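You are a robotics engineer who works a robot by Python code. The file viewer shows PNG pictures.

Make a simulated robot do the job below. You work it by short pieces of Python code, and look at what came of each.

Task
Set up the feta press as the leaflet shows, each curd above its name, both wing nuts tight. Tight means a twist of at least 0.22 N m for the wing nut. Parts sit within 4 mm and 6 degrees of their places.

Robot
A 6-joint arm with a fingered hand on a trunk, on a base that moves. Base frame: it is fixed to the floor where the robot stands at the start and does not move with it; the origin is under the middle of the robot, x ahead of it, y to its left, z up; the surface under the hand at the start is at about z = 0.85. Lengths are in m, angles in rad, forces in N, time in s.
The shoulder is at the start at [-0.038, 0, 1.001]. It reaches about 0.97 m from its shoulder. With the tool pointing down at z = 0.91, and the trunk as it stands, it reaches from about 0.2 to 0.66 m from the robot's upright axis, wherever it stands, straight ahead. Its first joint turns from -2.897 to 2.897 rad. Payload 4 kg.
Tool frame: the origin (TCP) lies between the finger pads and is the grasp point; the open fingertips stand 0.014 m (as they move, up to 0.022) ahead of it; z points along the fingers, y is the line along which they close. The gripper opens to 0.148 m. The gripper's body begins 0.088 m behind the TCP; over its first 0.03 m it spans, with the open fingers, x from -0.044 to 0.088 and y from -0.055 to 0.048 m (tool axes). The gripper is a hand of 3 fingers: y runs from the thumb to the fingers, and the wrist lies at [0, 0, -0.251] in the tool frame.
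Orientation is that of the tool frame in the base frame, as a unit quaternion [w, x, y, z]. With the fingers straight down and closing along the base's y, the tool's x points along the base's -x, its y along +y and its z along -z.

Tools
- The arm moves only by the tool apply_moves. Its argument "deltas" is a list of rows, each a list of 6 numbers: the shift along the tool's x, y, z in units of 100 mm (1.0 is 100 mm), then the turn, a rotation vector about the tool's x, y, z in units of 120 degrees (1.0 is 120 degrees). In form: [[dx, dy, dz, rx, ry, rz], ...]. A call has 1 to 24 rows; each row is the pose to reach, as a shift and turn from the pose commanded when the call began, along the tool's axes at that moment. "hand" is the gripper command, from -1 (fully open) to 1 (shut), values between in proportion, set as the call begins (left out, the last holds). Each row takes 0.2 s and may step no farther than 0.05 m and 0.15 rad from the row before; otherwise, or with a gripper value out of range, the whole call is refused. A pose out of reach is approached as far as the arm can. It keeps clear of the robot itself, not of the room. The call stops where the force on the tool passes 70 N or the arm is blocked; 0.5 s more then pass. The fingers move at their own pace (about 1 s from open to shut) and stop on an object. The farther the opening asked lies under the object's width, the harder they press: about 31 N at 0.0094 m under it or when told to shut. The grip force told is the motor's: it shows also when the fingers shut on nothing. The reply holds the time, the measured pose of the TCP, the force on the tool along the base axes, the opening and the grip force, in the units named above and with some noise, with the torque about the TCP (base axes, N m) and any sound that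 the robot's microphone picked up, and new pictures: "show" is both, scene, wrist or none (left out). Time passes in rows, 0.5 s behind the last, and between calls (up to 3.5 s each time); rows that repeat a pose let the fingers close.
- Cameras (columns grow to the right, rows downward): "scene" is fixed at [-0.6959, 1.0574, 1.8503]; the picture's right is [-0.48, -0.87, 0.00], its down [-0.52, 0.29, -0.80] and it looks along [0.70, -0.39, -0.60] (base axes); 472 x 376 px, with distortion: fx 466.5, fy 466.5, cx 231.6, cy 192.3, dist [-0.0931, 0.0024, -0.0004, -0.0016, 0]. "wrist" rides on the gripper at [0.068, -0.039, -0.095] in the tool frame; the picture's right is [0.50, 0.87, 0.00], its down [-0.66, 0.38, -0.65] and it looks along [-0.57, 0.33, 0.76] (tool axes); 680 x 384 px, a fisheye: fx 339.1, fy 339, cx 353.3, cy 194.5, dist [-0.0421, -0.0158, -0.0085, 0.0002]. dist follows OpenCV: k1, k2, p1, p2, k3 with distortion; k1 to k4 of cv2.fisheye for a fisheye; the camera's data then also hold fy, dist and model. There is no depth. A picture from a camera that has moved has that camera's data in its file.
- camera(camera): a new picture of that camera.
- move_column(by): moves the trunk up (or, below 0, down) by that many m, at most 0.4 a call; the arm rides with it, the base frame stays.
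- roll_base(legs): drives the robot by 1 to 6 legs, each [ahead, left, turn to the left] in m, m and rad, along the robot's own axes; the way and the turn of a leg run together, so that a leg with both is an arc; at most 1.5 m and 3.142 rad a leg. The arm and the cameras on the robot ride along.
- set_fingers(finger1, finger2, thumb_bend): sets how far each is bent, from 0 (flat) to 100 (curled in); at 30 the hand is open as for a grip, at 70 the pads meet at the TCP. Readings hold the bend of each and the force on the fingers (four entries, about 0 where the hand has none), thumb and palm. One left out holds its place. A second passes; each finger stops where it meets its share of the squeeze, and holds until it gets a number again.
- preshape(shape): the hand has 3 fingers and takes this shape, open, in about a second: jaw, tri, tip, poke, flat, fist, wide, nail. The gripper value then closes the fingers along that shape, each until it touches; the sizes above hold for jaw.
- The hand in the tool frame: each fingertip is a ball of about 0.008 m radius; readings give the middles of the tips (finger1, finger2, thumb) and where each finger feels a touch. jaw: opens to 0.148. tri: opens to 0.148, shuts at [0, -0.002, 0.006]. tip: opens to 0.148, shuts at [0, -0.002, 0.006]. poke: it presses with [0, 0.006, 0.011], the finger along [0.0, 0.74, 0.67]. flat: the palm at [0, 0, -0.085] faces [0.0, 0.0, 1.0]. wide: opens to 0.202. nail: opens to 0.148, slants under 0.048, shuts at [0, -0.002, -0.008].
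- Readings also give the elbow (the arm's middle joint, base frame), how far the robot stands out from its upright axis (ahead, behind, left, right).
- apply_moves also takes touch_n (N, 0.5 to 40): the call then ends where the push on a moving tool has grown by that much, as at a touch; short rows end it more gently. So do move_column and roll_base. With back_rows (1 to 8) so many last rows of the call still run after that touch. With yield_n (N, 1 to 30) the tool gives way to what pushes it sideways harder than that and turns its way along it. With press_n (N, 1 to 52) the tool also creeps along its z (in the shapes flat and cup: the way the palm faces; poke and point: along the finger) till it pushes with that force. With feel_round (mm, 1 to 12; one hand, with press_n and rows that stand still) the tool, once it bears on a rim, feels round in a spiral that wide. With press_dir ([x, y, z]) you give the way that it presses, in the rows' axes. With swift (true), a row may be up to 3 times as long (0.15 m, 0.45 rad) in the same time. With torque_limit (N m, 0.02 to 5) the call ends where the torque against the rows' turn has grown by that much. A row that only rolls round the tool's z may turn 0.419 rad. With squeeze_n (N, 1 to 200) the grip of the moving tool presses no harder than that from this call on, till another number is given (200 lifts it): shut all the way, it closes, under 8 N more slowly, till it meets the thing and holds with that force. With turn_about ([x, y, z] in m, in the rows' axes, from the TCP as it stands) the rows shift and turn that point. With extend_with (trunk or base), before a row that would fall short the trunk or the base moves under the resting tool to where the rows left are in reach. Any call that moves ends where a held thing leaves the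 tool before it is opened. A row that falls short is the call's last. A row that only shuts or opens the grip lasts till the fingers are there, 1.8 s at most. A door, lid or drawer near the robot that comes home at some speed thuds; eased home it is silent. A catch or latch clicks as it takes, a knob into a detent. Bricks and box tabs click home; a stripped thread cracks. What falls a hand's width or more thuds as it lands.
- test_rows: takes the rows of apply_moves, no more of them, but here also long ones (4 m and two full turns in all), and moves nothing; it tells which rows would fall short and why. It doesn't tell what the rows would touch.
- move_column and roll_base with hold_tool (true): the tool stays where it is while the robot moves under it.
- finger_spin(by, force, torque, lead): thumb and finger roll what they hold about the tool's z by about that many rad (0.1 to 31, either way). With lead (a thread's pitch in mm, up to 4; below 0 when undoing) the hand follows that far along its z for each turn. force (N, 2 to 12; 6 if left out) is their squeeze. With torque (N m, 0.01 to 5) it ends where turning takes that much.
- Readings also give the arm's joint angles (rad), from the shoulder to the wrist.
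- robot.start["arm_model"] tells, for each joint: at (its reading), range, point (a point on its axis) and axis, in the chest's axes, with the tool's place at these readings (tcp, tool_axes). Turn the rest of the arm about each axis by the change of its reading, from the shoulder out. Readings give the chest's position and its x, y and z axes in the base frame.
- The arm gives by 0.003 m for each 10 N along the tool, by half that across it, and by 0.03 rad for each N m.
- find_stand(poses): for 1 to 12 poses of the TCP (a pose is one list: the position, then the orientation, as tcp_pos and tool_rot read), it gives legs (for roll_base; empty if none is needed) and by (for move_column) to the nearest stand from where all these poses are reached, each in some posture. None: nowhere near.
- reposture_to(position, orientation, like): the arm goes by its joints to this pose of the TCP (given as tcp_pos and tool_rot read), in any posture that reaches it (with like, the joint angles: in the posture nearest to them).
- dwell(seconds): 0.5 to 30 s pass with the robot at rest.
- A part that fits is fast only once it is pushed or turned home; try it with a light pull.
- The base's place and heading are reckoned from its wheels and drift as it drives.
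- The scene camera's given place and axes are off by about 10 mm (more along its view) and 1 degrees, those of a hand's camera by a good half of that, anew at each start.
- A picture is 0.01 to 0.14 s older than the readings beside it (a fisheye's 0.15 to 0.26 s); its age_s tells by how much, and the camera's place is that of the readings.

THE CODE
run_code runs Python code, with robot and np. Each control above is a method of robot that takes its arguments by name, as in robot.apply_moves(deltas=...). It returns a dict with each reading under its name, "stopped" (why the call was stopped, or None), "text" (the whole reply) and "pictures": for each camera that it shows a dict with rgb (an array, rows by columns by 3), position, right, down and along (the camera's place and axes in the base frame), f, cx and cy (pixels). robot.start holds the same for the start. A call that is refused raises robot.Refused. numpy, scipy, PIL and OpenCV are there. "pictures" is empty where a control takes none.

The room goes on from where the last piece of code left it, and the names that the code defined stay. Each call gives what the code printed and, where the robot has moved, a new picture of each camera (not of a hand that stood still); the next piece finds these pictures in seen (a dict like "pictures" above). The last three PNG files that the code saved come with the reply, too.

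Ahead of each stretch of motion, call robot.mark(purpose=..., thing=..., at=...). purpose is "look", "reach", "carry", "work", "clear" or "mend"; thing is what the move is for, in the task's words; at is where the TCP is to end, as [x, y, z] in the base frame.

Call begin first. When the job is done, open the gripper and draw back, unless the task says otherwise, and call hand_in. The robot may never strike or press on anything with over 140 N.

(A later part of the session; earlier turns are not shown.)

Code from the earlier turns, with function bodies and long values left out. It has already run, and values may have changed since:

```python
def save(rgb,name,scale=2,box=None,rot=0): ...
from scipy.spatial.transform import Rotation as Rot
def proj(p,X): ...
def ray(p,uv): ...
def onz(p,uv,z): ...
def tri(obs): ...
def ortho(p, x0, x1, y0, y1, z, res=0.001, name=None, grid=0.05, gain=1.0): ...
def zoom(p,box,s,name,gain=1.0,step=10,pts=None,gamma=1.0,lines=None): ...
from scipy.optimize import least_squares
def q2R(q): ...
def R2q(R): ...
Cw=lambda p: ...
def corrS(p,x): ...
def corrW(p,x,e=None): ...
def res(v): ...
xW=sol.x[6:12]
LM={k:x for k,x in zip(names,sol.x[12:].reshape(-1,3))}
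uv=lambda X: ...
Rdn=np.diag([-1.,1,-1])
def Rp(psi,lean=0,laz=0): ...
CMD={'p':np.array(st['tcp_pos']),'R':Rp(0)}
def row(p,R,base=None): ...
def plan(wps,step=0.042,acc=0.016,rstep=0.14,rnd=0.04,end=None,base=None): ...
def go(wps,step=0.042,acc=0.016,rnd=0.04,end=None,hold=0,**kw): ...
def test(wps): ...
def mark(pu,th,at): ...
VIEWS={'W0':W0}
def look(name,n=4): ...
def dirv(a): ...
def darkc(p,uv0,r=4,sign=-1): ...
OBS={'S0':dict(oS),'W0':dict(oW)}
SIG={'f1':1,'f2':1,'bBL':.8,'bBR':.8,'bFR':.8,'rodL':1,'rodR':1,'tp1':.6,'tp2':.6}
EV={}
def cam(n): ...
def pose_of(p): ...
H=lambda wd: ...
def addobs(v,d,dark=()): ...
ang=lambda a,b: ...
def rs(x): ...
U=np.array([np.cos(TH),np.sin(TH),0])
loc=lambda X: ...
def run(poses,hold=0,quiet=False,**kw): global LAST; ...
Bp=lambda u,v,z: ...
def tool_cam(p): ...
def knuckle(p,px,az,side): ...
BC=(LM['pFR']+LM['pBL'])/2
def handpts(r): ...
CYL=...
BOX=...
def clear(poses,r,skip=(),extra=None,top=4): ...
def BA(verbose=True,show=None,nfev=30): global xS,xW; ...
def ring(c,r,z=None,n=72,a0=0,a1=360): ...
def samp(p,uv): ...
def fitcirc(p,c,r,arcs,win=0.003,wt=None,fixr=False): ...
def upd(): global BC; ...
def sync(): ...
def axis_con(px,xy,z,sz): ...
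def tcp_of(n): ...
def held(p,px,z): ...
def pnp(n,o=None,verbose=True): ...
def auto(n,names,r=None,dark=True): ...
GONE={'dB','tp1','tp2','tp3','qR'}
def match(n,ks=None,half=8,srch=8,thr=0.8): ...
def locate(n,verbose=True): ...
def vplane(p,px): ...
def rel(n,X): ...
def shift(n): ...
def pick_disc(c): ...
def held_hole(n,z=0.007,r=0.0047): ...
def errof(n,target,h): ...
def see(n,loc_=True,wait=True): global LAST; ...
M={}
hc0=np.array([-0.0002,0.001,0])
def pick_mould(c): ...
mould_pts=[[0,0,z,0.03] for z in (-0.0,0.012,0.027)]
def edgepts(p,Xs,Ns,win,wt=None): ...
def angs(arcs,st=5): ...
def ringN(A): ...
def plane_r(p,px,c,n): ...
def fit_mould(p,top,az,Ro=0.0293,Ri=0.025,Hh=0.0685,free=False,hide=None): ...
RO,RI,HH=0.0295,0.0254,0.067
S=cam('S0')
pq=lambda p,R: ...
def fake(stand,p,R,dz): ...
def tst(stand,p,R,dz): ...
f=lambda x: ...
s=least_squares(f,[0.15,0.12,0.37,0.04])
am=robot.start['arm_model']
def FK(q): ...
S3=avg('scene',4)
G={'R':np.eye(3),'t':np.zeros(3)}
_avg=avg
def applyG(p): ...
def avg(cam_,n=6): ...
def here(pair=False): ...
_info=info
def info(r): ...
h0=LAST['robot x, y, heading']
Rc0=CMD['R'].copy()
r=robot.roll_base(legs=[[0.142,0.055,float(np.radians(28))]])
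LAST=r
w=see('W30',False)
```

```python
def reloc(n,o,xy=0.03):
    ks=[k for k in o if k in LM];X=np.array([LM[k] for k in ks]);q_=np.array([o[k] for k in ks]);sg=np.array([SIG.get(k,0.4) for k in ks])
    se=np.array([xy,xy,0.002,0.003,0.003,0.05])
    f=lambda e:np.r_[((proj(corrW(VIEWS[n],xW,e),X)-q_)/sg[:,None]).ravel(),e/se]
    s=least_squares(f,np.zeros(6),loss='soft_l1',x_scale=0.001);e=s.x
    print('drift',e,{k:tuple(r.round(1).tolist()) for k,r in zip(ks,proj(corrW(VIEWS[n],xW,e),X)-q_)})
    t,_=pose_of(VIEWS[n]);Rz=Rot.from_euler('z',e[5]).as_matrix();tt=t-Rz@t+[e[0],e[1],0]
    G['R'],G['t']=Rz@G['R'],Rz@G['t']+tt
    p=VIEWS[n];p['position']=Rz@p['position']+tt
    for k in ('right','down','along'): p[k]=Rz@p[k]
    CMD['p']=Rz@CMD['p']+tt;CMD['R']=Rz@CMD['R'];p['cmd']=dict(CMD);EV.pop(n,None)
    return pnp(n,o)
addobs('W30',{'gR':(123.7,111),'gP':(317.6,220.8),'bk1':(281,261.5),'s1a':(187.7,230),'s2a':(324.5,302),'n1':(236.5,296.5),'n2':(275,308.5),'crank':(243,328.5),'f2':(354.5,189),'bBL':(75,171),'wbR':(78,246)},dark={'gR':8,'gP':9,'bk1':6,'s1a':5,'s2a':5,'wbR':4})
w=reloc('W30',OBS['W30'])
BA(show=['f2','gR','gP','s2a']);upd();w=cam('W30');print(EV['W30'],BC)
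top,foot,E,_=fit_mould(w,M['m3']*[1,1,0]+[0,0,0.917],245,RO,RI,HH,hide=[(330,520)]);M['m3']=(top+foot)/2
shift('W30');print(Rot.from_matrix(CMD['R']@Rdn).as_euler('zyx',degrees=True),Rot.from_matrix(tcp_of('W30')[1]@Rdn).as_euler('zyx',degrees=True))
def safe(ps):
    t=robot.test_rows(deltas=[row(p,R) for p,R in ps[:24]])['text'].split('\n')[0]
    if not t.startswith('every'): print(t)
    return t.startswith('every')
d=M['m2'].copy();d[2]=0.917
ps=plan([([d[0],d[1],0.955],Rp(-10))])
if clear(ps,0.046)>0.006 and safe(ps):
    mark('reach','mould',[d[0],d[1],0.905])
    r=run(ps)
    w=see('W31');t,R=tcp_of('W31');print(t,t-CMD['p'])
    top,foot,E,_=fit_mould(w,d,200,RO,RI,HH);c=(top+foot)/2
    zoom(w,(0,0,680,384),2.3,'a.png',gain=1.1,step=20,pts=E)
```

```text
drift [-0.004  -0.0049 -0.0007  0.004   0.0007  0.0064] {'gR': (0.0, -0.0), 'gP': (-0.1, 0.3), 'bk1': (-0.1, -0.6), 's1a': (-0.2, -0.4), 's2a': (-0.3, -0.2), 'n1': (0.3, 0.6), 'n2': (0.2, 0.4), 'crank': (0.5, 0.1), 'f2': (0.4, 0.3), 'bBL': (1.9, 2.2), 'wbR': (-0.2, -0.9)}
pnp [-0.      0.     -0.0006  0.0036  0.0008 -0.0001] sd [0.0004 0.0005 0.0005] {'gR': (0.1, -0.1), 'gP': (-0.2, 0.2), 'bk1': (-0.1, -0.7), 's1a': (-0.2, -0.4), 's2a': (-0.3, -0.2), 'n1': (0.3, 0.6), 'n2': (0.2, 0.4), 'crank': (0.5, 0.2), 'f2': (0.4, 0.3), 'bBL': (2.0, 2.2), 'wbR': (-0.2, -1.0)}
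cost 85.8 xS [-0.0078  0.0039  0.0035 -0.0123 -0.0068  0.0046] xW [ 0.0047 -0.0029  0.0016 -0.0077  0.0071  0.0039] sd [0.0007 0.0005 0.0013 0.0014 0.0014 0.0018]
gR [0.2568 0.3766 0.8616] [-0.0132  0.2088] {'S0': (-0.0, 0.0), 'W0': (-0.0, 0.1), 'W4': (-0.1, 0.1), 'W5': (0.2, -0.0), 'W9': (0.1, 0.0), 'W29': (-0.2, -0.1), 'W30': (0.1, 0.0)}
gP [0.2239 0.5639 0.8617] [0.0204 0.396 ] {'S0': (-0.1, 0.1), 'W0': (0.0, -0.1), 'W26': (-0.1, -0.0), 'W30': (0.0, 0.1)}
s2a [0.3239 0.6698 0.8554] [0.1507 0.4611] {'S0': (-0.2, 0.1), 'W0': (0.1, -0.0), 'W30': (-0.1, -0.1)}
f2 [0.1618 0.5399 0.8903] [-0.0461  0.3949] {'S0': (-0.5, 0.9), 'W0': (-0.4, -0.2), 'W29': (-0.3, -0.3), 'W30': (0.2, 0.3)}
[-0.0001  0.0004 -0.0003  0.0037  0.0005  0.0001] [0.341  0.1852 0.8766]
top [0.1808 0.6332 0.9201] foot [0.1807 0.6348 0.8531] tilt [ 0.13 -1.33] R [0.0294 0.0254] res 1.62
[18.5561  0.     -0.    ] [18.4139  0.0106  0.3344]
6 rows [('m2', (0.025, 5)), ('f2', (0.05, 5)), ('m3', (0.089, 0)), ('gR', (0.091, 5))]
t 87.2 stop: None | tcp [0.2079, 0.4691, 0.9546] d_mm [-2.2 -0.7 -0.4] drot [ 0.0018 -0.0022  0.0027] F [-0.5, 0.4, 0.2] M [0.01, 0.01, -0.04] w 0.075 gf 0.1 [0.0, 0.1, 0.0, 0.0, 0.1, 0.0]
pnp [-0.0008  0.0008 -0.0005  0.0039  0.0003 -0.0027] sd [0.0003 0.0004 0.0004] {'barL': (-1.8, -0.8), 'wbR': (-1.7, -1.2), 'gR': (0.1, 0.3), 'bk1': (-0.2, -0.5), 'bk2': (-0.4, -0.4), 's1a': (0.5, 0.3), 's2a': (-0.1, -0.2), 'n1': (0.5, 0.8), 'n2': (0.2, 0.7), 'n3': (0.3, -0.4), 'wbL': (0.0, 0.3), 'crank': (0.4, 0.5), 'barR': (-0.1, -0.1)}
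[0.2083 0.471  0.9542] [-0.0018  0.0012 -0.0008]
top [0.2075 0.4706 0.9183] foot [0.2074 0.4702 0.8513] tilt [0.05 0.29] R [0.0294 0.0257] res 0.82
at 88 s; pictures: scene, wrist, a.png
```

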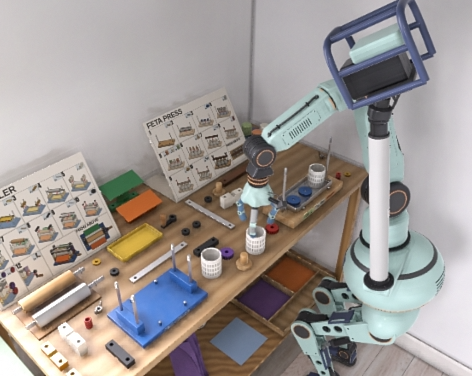

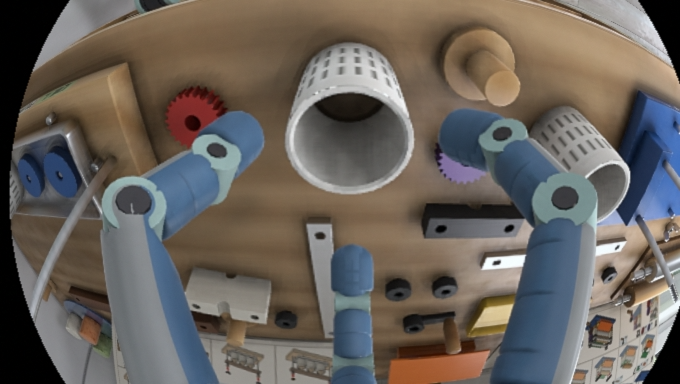

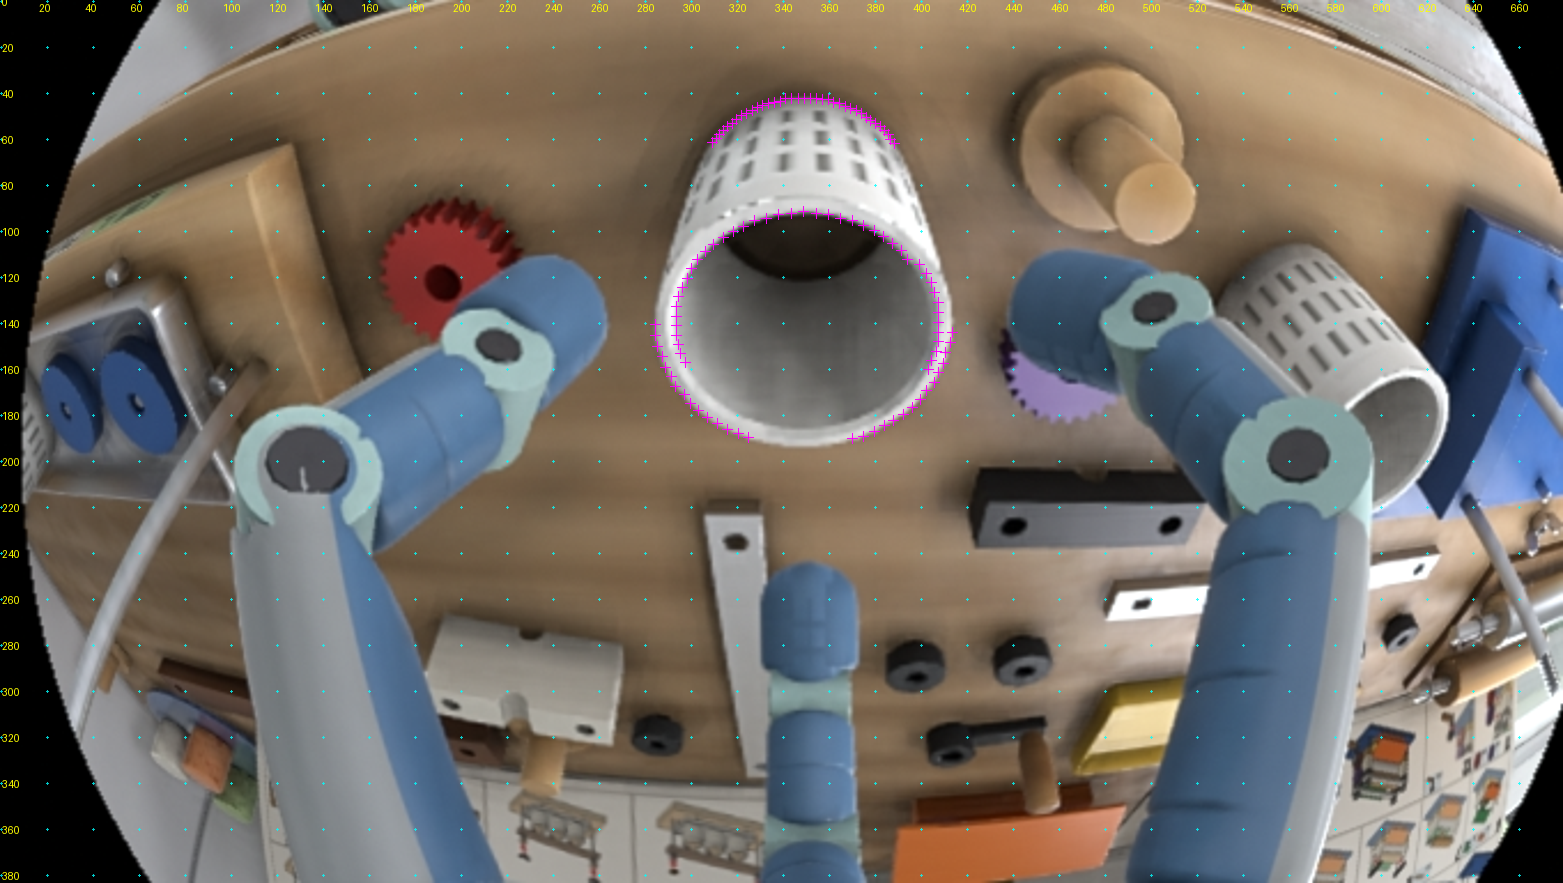

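```python
shift('W31')
r=pick_mould(c)
del CYL['m2']
DISC={'R':Bp(0.0012,-0.0722,0.888),'M':Bp(0.0014,0.0,0.888),'L':Bp(0.0018,0.072,0.888)}
q=DISC['M'];p0=CMD['p'].copy()
ps=plan([(p0+[-0.003,-0.005,0.062],None),(Bp(-0.088,0.19,0.97),None),(Bp(-0.088,0.085,0.97),None),([q[0],q[1],0.969],None),([q[0],q[1],0.953],None)],rnd=0.04,end=0.008)
if clear(ps,0.035,extra=mould_pts,skip=['tray','board'])>0.005 and r['finger_force']>5 and safe(ps):
    mark('carry','mould',[q[0],q[1],0.938])
    r=run(ps);print(r['fingertips'])
    w=see('W32');t,R=tcp_of('W32');print(t,t-CMD['p'])
    top,foot,E,_=fit_mould(w,t+[0,0,0.0135],200,RO,RI,HH)
    cR=fitcirc(w,[*q[:2],0.880],0.0247,[(165,235)],win=0.002,wt=[1,0.5,-1.5],fixr=True)[0];print(loc(foot),loc(cR))
    zoom(w,(0,0,680,384),2.3,'a.png',gain=1.1,step=20,pts=E,lines=[proj(w,ring(cR,0.0247))])
```

```text
t 88.8 stop: None | tcp [0.2088, 0.4688, 0.9046] d_mm [ 1.7 -0.6 -0.4] drot [ 0.0018 -0.0022  0.0027] F [-0.9, -1.0, 0.3] M [0.01, 0.01, 0.0] w 0.075 gf 0.2 [0.0, 0.1, 0.1, 0.1, 0.0, 0.0]
t 91.0 stop: None | tcp [0.2086, 0.4691, 0.9045] d_mm [ 1.5 -0.3 -0.5] drot [ 0.0018 -0.0022  0.0047] F [-0.1, 0.5, -0.1] M [0.01, 0.0, -0.03] w 0.0535 gf 7.7 [7.2, 6.5, 0.1, 0.1, 7.7, 0.0]
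    ['mean force: [0.0, -0.04, 0.16]', 'touch: [[0.0266, 0.0149, 0.0059], [-0.025, 0.0156, 0.0061], [0.0011, -0.0278, 0.0067]]']
[[0.0309, 0.0196, 0.0061], [-0.0301, 0.0178, 0.0067], [0.0001, -0.0331, 0.0061]]
14 rows [('mR', (0.004, 13)), ('rodL', (0.02, 6)), ('f2', (0.021, 0)), ('gR', (0.054, 0))]
at 91 s; pictures: scene, wrist
```

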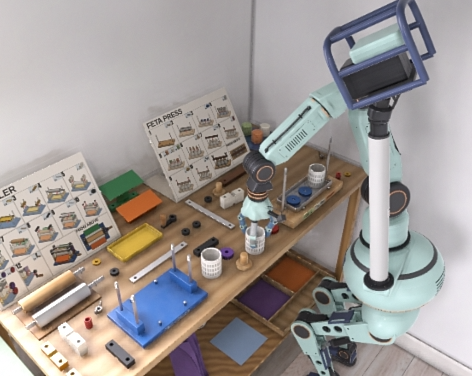

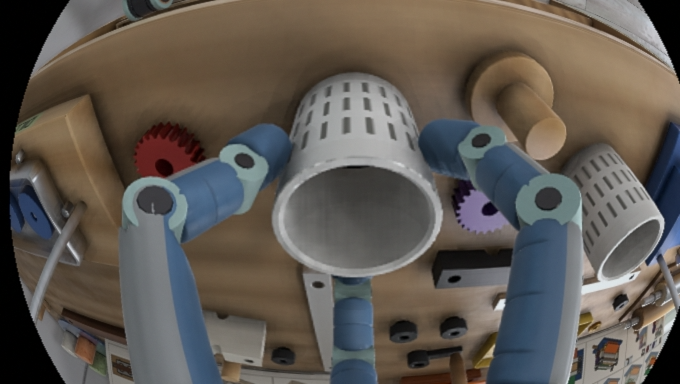

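```python
ps=plan([(p0+[-0.003,-0.005,0.062],Rp(-12)),(Bp(-0.088,0.19,0.97),Rp(-22)),(Bp(-0.085,0.07,0.97),Rp(-32)),([q[0],q[1],0.969],Rp(-40)),([q[0],q[1],0.953],None)],rnd=0.04,end=0.008)
def over_disc(n,q,az):
    global w,t,R,top,foot,E,cR
    w=see(n);t,R=tcp_of(n);print(t,t-CMD['p'])
    top,foot,E,_=fit_mould(w,t+[0,0,GH],az,RO,RI,HH)
    cR=fitcirc(w,[*q[:2],0.880],0.0247,[(az-35,az+35)],win=0.002,wt=[1,0.5,-1.5],fixr=True)[0];print(loc(foot),loc(cR),loc(q))
    zoom(w,(200,30,510,290),4.5,'a.png',gain=1.2,step=10,pts=E,lines=[proj(w,ring(cR,0.0247))])
GH=0.0135
if clear(ps,0.035,extra=mould_pts,skip=['tray','board'])>0.008 and safe(ps):
    mark('carry','mould',[q[0],q[1],0.938])
    r=run(ps);print(r['fingertips'])
    over_disc('W32',q,170)
```

```text
14 rows [('mR', (0.012, 12)), ('rodL', (0.02, 6)), ('f2', (0.021, 0)), ('gR', (0.054, 0))]
t 94.3 stop: None | tcp [0.3425, 0.1855, 0.9514] d_mm [ 0.2 -0.2 -1.6] drot [ 0.0019 -0.0007  0.0022] F [-0.7, 0.6, -0.4] M [-0.03, -0.03, 0.0] w 0.0535 gf 7.9 [7.2, 6.4, 0.0, 0.0, 7.5, 0.1]
    ['touch: [[0.027, 0.0159, 0.0057], [-0.025, 0.0145, 0.0063], [0.0006, -0.0287, 0.0062]]']
[[0.0309, 0.0196, 0.0061], [-0.0299, 0.0174, 0.0058], [0.0001, -0.0331, 0.0061]]
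pnp [-0.0002  0.0021 -0.0004  0.0014  0.0003 -0.0018] sd [0.0004 0.0007 0.0005] {'wbR': (-0.4, -0.1), 'bFR': (-0.5, -0.5), 'f1': (0.6, 0.9), 's1b': (-0.1, -0.4), 'wbL': (0.5, 0.5), 'pFR': (0.5, 0.0)}
[0.3417 0.1877 0.9525] [-0.0006  0.0021 -0.0005]
top [0.342  0.1898 0.9662] foot [0.3426 0.1893 0.8993] tilt [-0.5   0.47] R [0.0295 0.0249] res 0.52
[0.0029 0.0033 0.8993] [ 0.0016 -0.0004  0.88  ] [ 0.0014 -0.      0.888 ]
at 95 s; pictures: scene, wrist, a.png
```

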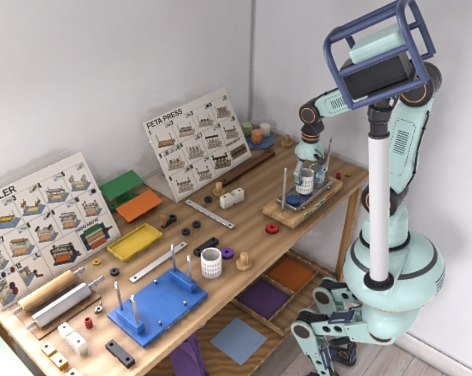

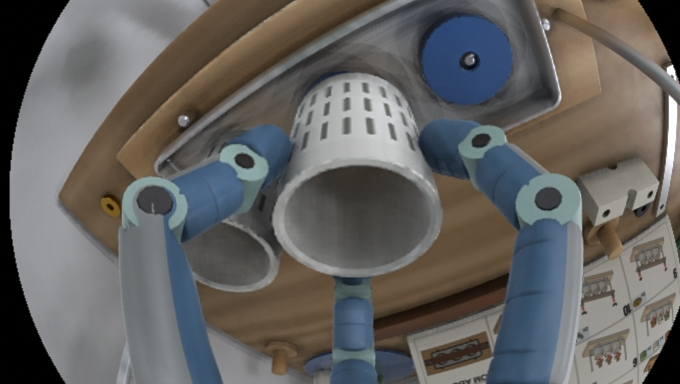

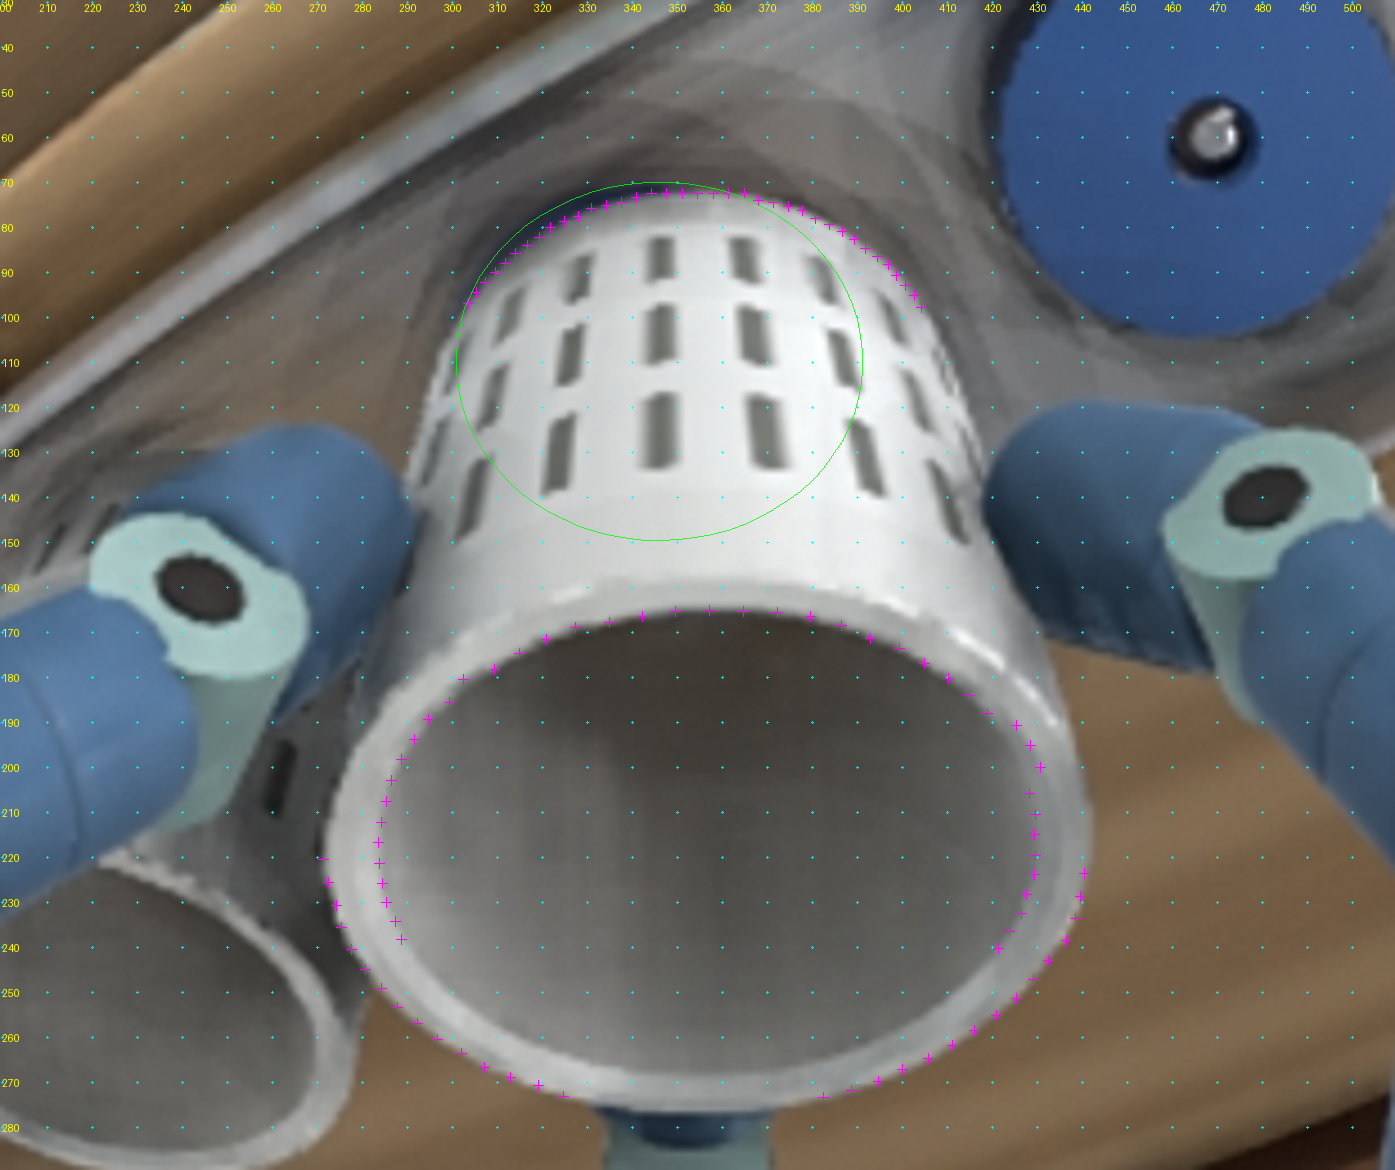

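```python
def lower_mould(n,e,zend):
    global w,t,R,top,foot,E
    p0=CMD['p']+[e[0],e[1],0]
    r=go([([p0[0],p0[1],p0[2]-0.002],None),([p0[0],p0[1],zend],None)],step=0.003,acc=0.003,touch_n=4,rnd=0.001)
    w=see(n);t,R=tcp_of(n);print(t)
    top,foot,E,_=fit_mould(w,t+[0,0,GH],AZ,RO,RI,HH);print(loc(foot))
    zoom(w,(200,30,510,290),4.5,'a.png',gain=1.2,step=10,pts=E)
AZ=170
e=cR+0.0005*U-foot;shift('W32')
r=go([(CMD['p']+[e[0],e[1],-0.004],None)],step=0.004,acc=0.004)
over_disc('W33',q,170)
e=(cR+q)/2+0.0005*U-foot;print(e)
if np.hypot(*e[:2])<0.002:
    shift('W33');lower_mould('W34',e,0.931)
```

```text
t 95.7 stop: None | tcp [0.343, 0.1819, 0.9484] d_mm [ 0.8 -2.  -0.1] drot [0.     0.     0.0022] F [0.3, -0.2, -0.1] M [0.06, 0.0, 0.01] w 0.0539 gf 8.1 [7.7, 6.6, 0.1, 0.0, 8.1, 0.0]
    ['touch: [[0.0285, 0.0148, 0.0054], [-0.0238, 0.0141, 0.0066], [0.0009, -0.0277, 0.006]]']
pnp [-0.0012  0.0012 -0.      0.0009 -0.0002 -0.0023] sd [0.0004 0.0006 0.0005] {'wbR': (-0.1, 0.1), 'bFR': (-0.7, -0.5), 'f1': (0.3, 1.0), 's1b': (-0.3, -0.0), 'wbL': (0.9, -0.2), 'pFR': (0.3, 0.0)}
[0.3424 0.184  0.9481] [ 0.0002  0.     -0.0004]
top [0.342  0.1857 0.9618] foot [0.3434 0.1855 0.8948] tilt [-1.23  0.16] R [0.0295 0.025 ] res 0.45
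[ 0.0024 -0.0005  0.8948] [ 0.001  -0.0014  0.88  ] [ 0.0014 -0.      0.888 ]
[-0.0006 -0.0004 -0.0108]
t 97.9 stop: stopped in row 6: the force on the tool changed by as much as was asked; the commanded pose now lies on the row's line, as far along as the tool got | tcp [0.3439, 0.1793, 0.9377] d_mm [ 2.1 -4.2 -0. ] drot [0.     0.     0.0022] F [0.0, -0.7, 1.8] M [0.02, -0.04, 0.01] w 0.0535 gf 8.0 [8.1, 7.1, 0.0, 0.0, 7.8, 0.1]
    ['touch: [[0.0269, 0.015, 0.005], [-0.0252, 0.0139, 0.0059], [0.0004, -0.027, 0.0062]]']
pnp [ 0.0002  0.0018 -0.0005  0.0016 -0.0005 -0.0013] sd [0.0004 0.0007 0.0005] {'wbR': (-0.5, -0.2), 'bFR': (-0.1, 0.6), 'f1': (0.0, 0.6), 'wbL': (0.7, 0.1), 'pFR': (0.4, -0.4)}
[0.3416 0.1819 0.9377]
top [0.3415 0.1834 0.9515] foot [0.3426 0.1835 0.8845] tilt [-0.91 -0.05] R [0.0295 0.0249] res 0.51
[ 0.0009 -0.0021  0.8845]
at 98 s; pictures: scene, wrist, a.png
```

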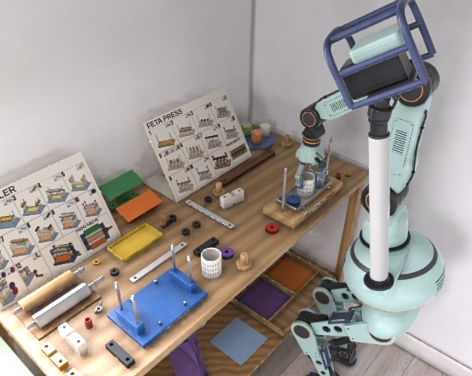

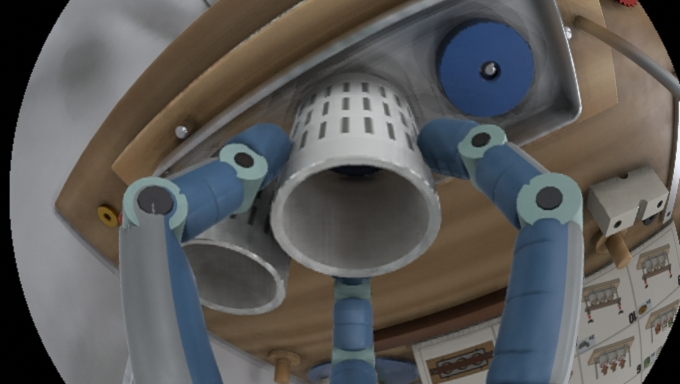

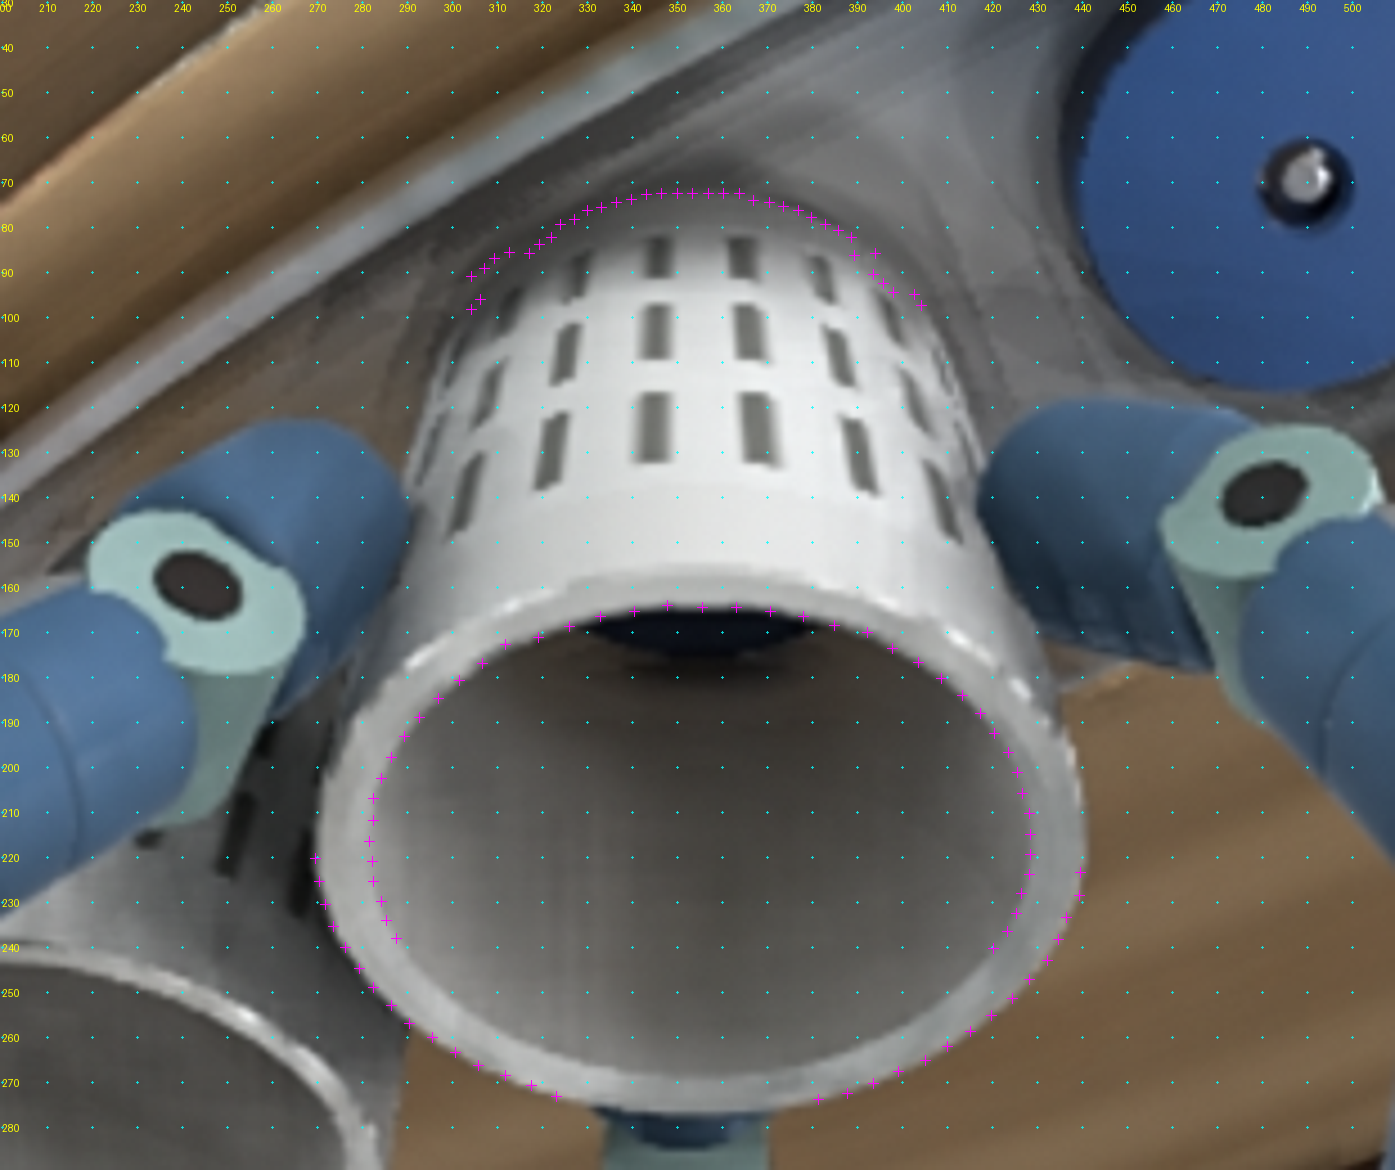

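```python
shift('W34');S=cam('S0')
CYL['mM']=(0.001,-0.001,0.03,0.952)
for i,(b_,t_) in enumerate([((174,268.5),(171.5,244.3)),((190,280.5),(188,254.7)),((121.7,310),(116,281.5)),((137.3,322.5),(132.3,295))]):
    f=lambda x:np.r_[proj(S,[x[0],x[1],0.885])[0]-b_,proj(S,x)[0]-t_]
    x=least_squares(f,[0.2,0.7,0.98]).x;print(loc(x));CYL['post%d'%i]=(*loc(x)[:2],0.006,x[2]+0.01)
print(loc(onz(S,[(173,267),(207.5,294),(145.5,345),(107.5,315)],0.865)))
BOX['blue']=(-0.085,0.09,0.53,0.79,0.887)
p0=CMD['p'].copy();R0=CMD['R'].copy();d=M['m3'].copy();d[2]=0.917;CYL['m3']=(*loc(d)[:2],0.03,0.918)
rel_rows=[(p0+[0,0,z],R0) for z in (0.0,0.001)]
b={'p':rel_rows[-1][0],'R':R0}
ps=plan([(p0+[0,0,0.045],R0),(Bp(-0.085,0.07,0.985),Rp(-32)),(Bp(-0.09,0.19,0.98),Rp(-25)),([d[0],d[1],0.955],Rp(-20))],rnd=0.05,base=b)
if clear(rel_rows+ps,0.046,skip=['tray','board','mM'])>0.005 and safe(ps):
    mark('clear','mould',p0+[0,0,0.04])
    r=run(rel_rows+ps[:2],hand=H(0.075))
    mark('reach','mould',[d[0],d[1],0.911])
    r=run(ps[2:])
    w=see('W35');t,R=tcp_of('W35');print(t,t-CMD['p'])
    top,foot,E,_=fit_mould(w,d,190,RO,RI,HH);top,foot,E,_=fit_mould(w,top,190,RO,RI,HH);c=(top+foot)/2
    zoom(w,(0,0,680,384),2.3,'a.png',gain=1.1,step=20,pts=E)
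```

```text
[0.0682 0.568  0.9794]
[0.0005 0.5704 0.9848]
[0.0589 0.7648 0.9936]
[-0.0032  0.7639  0.9901]
[[ 0.0902  0.5528  0.865 ]
 [-0.0582  0.5612  0.865 ]
 [-0.0587  0.7871  0.865 ]
 [ 0.089   0.7929  0.865 ]]
18 rows [('rodL', (0.019, 8)), ('mR', (0.02, 0)), ('m3', (0.024, 16)), ('post1', (0.028, 17))]
t 100.5 stop: None | tcp [0.3376, 0.1839, 0.9766] d_mm [ 2.2 -0.4 -1.8] drot [ 0.0012 -0.0026 -0.0007] F [-0.2, -0.4, -0.4] M [0.0, 0.02, 0.0] w 0.0751 gf 0.1 [0.0, 0.0, 0.1, 0.0, 0.0, 0.2]
t 103.8 stop: None | tcp [0.1818, 0.6306, 0.9583] d_mm [ 1.1 -3.4  3.3] drot [ 0.      0.     -0.0044] F [0.1, -0.2, -0.3] M [0.02, 0.0, 0.04] w 0.0751 gf 0.0 [0.1, 0.0, 0.1, 0.0, 0.1, 0.0]
pnp [ 0.0001  0.0013  0.0014  0.003  -0.0008  0.0013] sd [0.0005 0.0005 0.0006] {'gR': (0.0, -0.1), 'bk1': (-0.1, -0.1), 'bk2': (-0.1, 0.1), 's1b': (-0.5, -0.7), 's2a': (-0.1, -0.0), 'n2': (1.8, 1.2), 'crank': (1.0, 0.2)}
[0.1814 0.6325 0.9594] [ 0.0006 -0.0015  0.0044]
top [0.1809 0.6363 0.9197] foot [0.1809 0.6362 0.8527] tilt [0.01 0.05] R [0.0295 0.0254] res 0.69
top [0.1808 0.6364 0.9201] foot [0.1806 0.6361 0.8531] tilt [0.2  0.24] R [0.0293 0.0256] res 0.86
at 104 s; pictures: scene, wrist, a.png
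```

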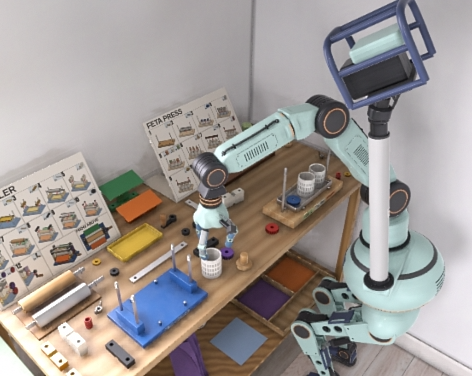

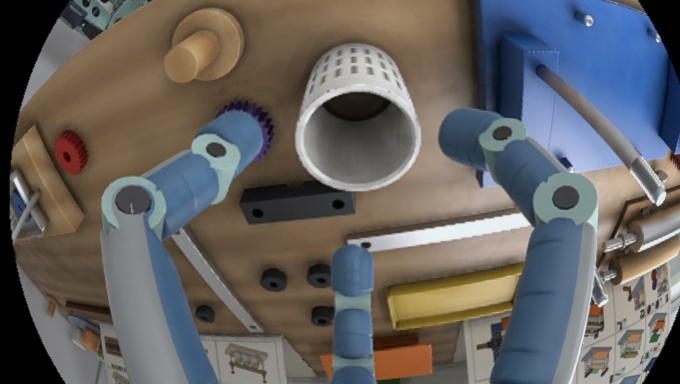

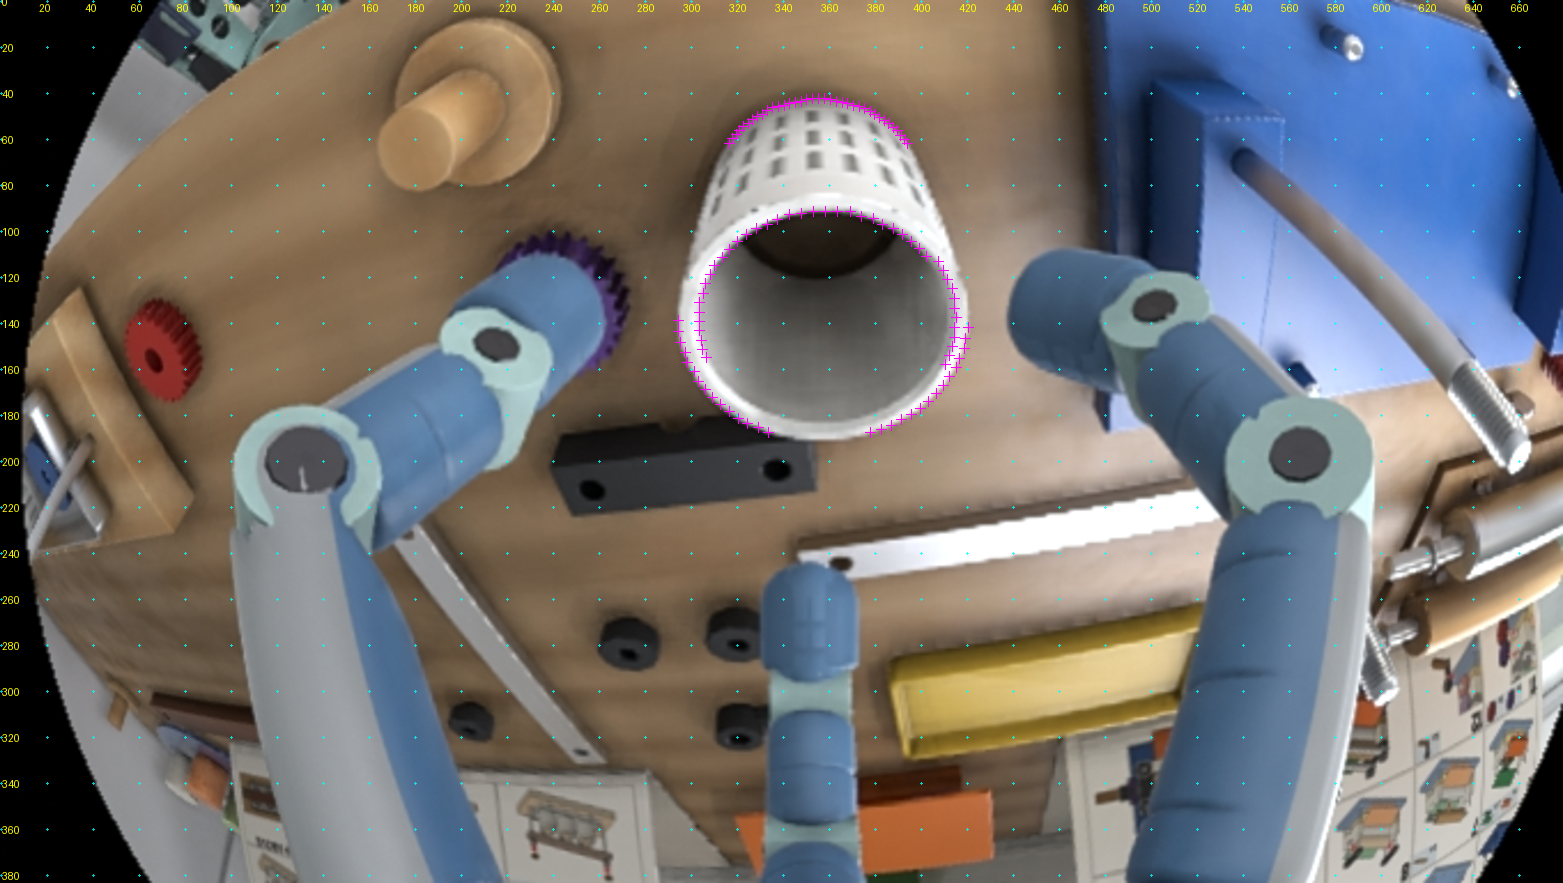

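```python
shift('W35')
g=c-CMD['R']@hc0
go([([g[0],g[1],0.911],None)],step=0.02,acc=0.01,end=0.008)
r=run([(CMD['p'],CMD['R'])],hold=4,hand=1,squeeze_n=8);print(r['fingertips'])
GH=0.0075;del CYL['m3']
q=DISC['L'];p0=CMD['p'].copy()
mould_pts=[[0,0,z,0.03] for z in (0.005,0.02,0.033)]
ps=plan([(p0+[-0.002,-0.006,0.062],None),(Bp(-0.09,0.2,0.976),None),(Bp(-0.09,0.074,0.976),None),([q[0],q[1],0.975],None),([q[0],q[1],0.957],None)],rnd=0.035,end=0.008)
if clear(ps,0.035,extra=mould_pts,skip=['tray','board'])>0.004 and r['finger_force']>5 and safe(ps):
    mark('carry','mould',[q[0],q[1],0.944])
    r=run(ps);print(r['fingertips'])
    AZ=190;over_disc('W36',q,190)
```

```text
t 105.4 stop: None | tcp [0.1811, 0.6348, 0.9088] d_mm [ 0.9 -0.6 -2.2] drot [ 0.002  -0.0003 -0.0044] F [-0.1, -0.1, -0.1] M [-0.01, 0.02, 0.03] w 0.0751 gf 0.0 [0.0, 0.0, 0.0, 0.0, 0.0, 0.0]
t 107.6 stop: None | tcp [0.1808, 0.635, 0.9087] d_mm [ 0.6 -0.4 -2.3] drot [ 0.002  -0.0003 -0.0044] F [0.3, -0.4, 0.2] M [0.01, -0.01, 0.01] w 0.0543 gf 8.2 [6.7, 6.7, 0.1, 0.1, 6.5, 0.0]
    ['mean force: [0.04, 0.1, -0.07]', 'touch: [[0.0253, 0.0162, 0.0048], [-0.0252, 0.0155, 0.0069], [-0.0004, -0.0283, 0.0064]]']
[[0.0309, 0.0188, 0.0046], [-0.0299, 0.0172, 0.0063], [0.0004, -0.0342, 0.0064]]
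17 rows [('rodL', (0.007, 15)), ('mM', (0.012, 16)), ('f2', (0.018, 4)), ('blue', (0.022, 0))]
t 111.5 stop: None | tcp [0.3195, 0.2525, 0.9518] d_mm [ 1.6 -0.9 -5.2] drot [ 0.002  -0.0003 -0.0044] F [-0.5, 0.3, -0.6] M [0.01, -0.02, 0.01] w 0.0543 gf 8.4 [6.4, 7.0, 0.0, 0.1, 6.2, 0.0]
    ['touch: [[0.0262, 0.0157, 0.0045], [-0.0252, 0.0154, 0.0061], [-0.0003, -0.0285, 0.0039]]']
[[0.0309, 0.0188, 0.0046], [-0.0299, 0.0172, 0.0063], [0.0004, -0.0324, 0.0055]]
pnp [-0.0011  0.0022 -0.0004 -0.0001  0.0003 -0.0038] sd [0.0002 0.0004 0.0003] {'slvR': (1.0, 0.3), 'barL': (-0.3, 0.2), 'wbR': (-0.5, -0.2), 'bFR': (-0.3, -0.1), 'f1': (2.0, 0.2), 'gR': (0.1, -0.4), 'bk1': (0.5, -0.3), 's1a': (0.0, 0.3), 'n1': (-0.1, -0.1), 'crank': (-0.7, 0.2), 'barR': (0.0, -0.0), 'pFR': (0.2, 0.7), 'pFL': (1.1, -0.3)}
[0.3182 0.2549 0.9535] [ 0.0003  0.0015 -0.0035]
top [0.3186 0.2564 0.9632] foot [0.3194 0.2561 0.8962] tilt [-0.68  0.24] R [0.0295 0.025 ] res 0.5
[0.0042 0.074  0.8962] [0.0024 0.0708 0.88  ] [0.0018 0.072  0.888 ]
at 112 s; pictures: scene, wrist, a.png
```

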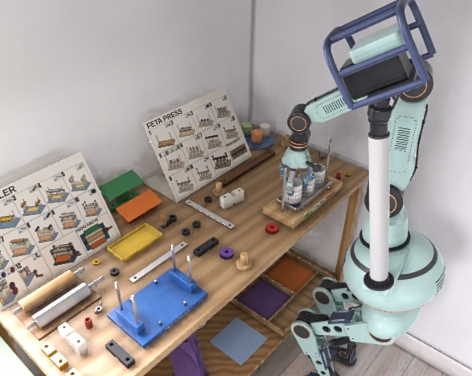

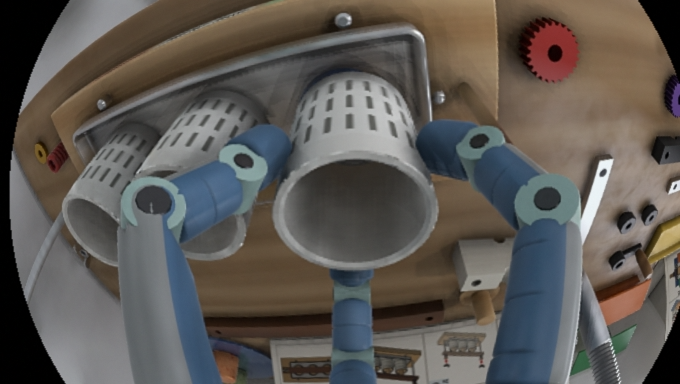

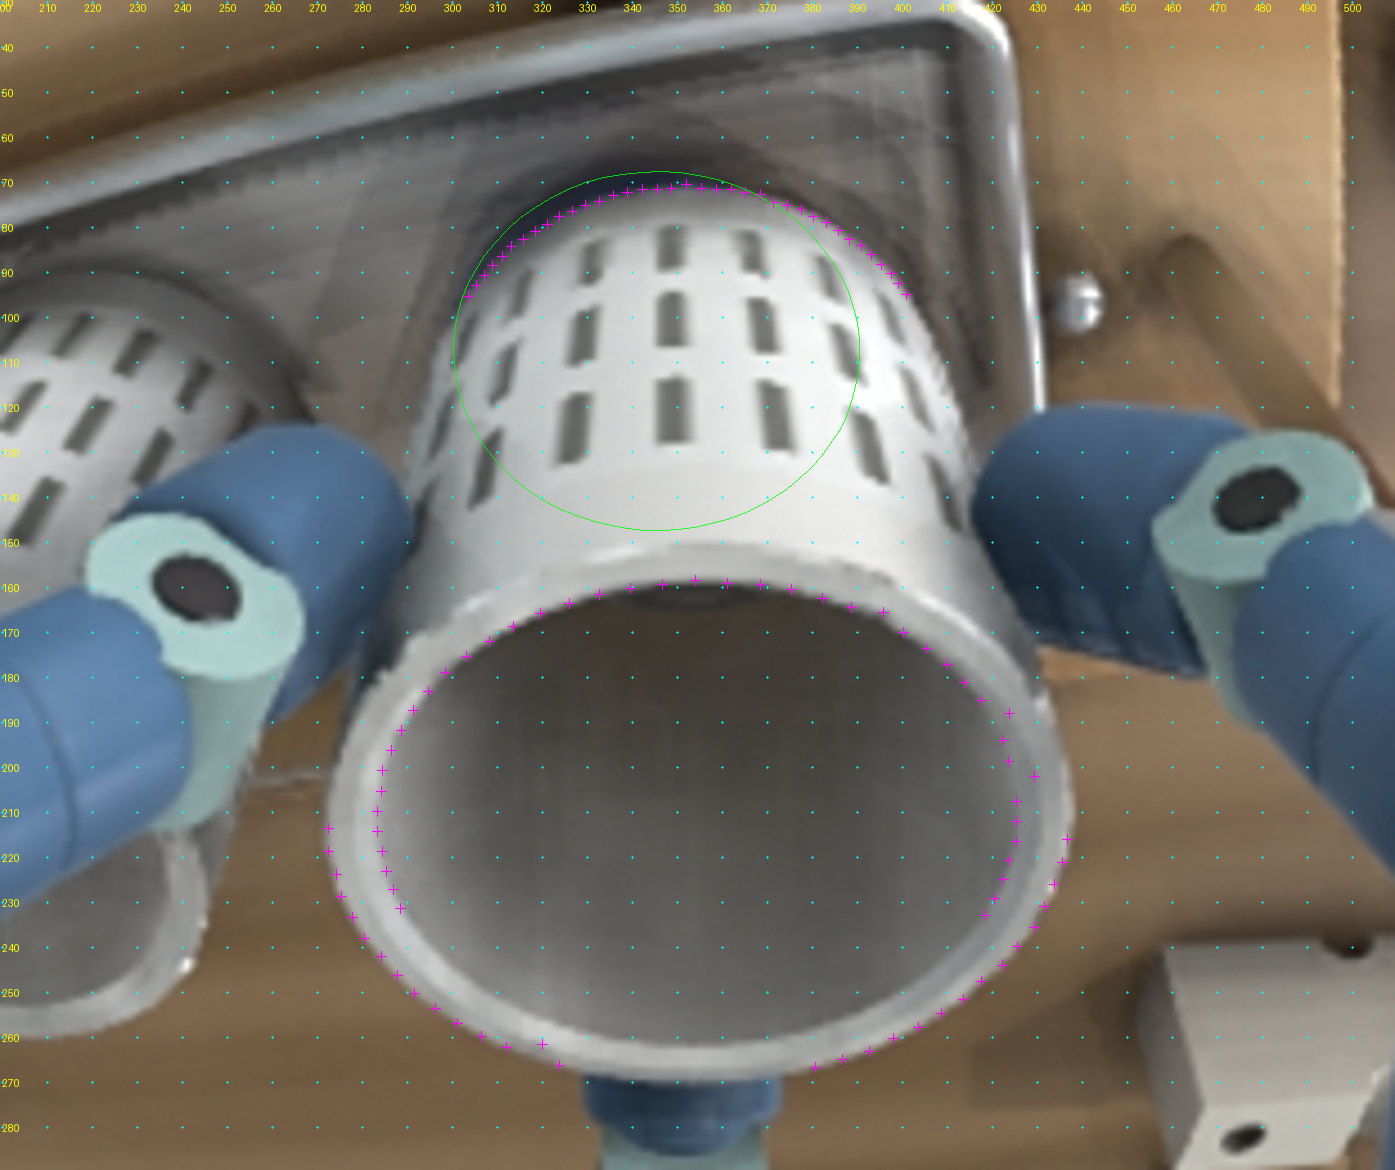

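```python
GH=0.0097
e=(2*cR+q)/3+0.0003*U-foot;print(e);shift('W36')
p0=CMD['p']+[e[0],e[1],0]
r=go([([p0[0],p0[1],p0[2]-0.0005],None),([p0[0],p0[1],0.935],None)],step=0.003,acc=0.003,touch_n=4,rnd=0.001)
w=see('W37');t,R=tcp_of('W37');print(t)
top,foot,E,_=fit_mould(w,t+[0,0,GH],AZ,RO,RI,HH);print(loc(foot))
zoom(w,(200,30,510,290),4.5,'a.png',gain=1.2,step=10,pts=E)
```

```text
[-0.0006 -0.0033 -0.0135]
t 113.9 stop: stopped in row 7: the force on the tool changed by as much as was asked; the commanded pose now lies on the row's line, as far along as the tool got | tcp [0.3181, 0.2491, 0.9411] d_mm [ 0.5 -2.5 -1.2] drot [ 0.002  -0.0003 -0.0044] F [0.7, 0.2, 0.2] M [0.04, -0.04, 0.01] w 0.0548 gf 8.1 [7.2, 7.5, 0.0, 0.0, 6.4, 0.0]
    ['touch: [[0.0261, 0.0168, 0.0049], [-0.0249, 0.0152, 0.0052], [-0.0006, -0.0277, 0.0051]]']
pnp [ 0.0003  0.002  -0.0006  0.0001 -0.     -0.0044] sd [0.0002 0.0003 0.0003] {'washR': (0.2, 0.3), 'slvR': (0.9, 0.3), 'barL': (0.1, 0.2), 'wbR': (-0.3, -0.1), 'bFR': (-0.0, -0.9), 'f1': (1.7, 0.4), 'gR': (-0.1, -0.2), 's1a': (0.3, -0.2), 'n1': (-0.2, 0.4), 'crank': (-0.6, 0.1), 'barR': (-0.1, -0.3), 'pFR': (-0.1, 0.9), 'pFL': (0.8, -0.3)}
[0.3166 0.2523 0.9417]
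top [0.3175 0.2541 0.9516] foot [0.3181 0.2537 0.8846] tilt [-0.47  0.34] R [0.0295 0.0254] res 1.11
[0.0021 0.0722 0.8846]
at 114 s; pictures: scene, wrist, a.png
```

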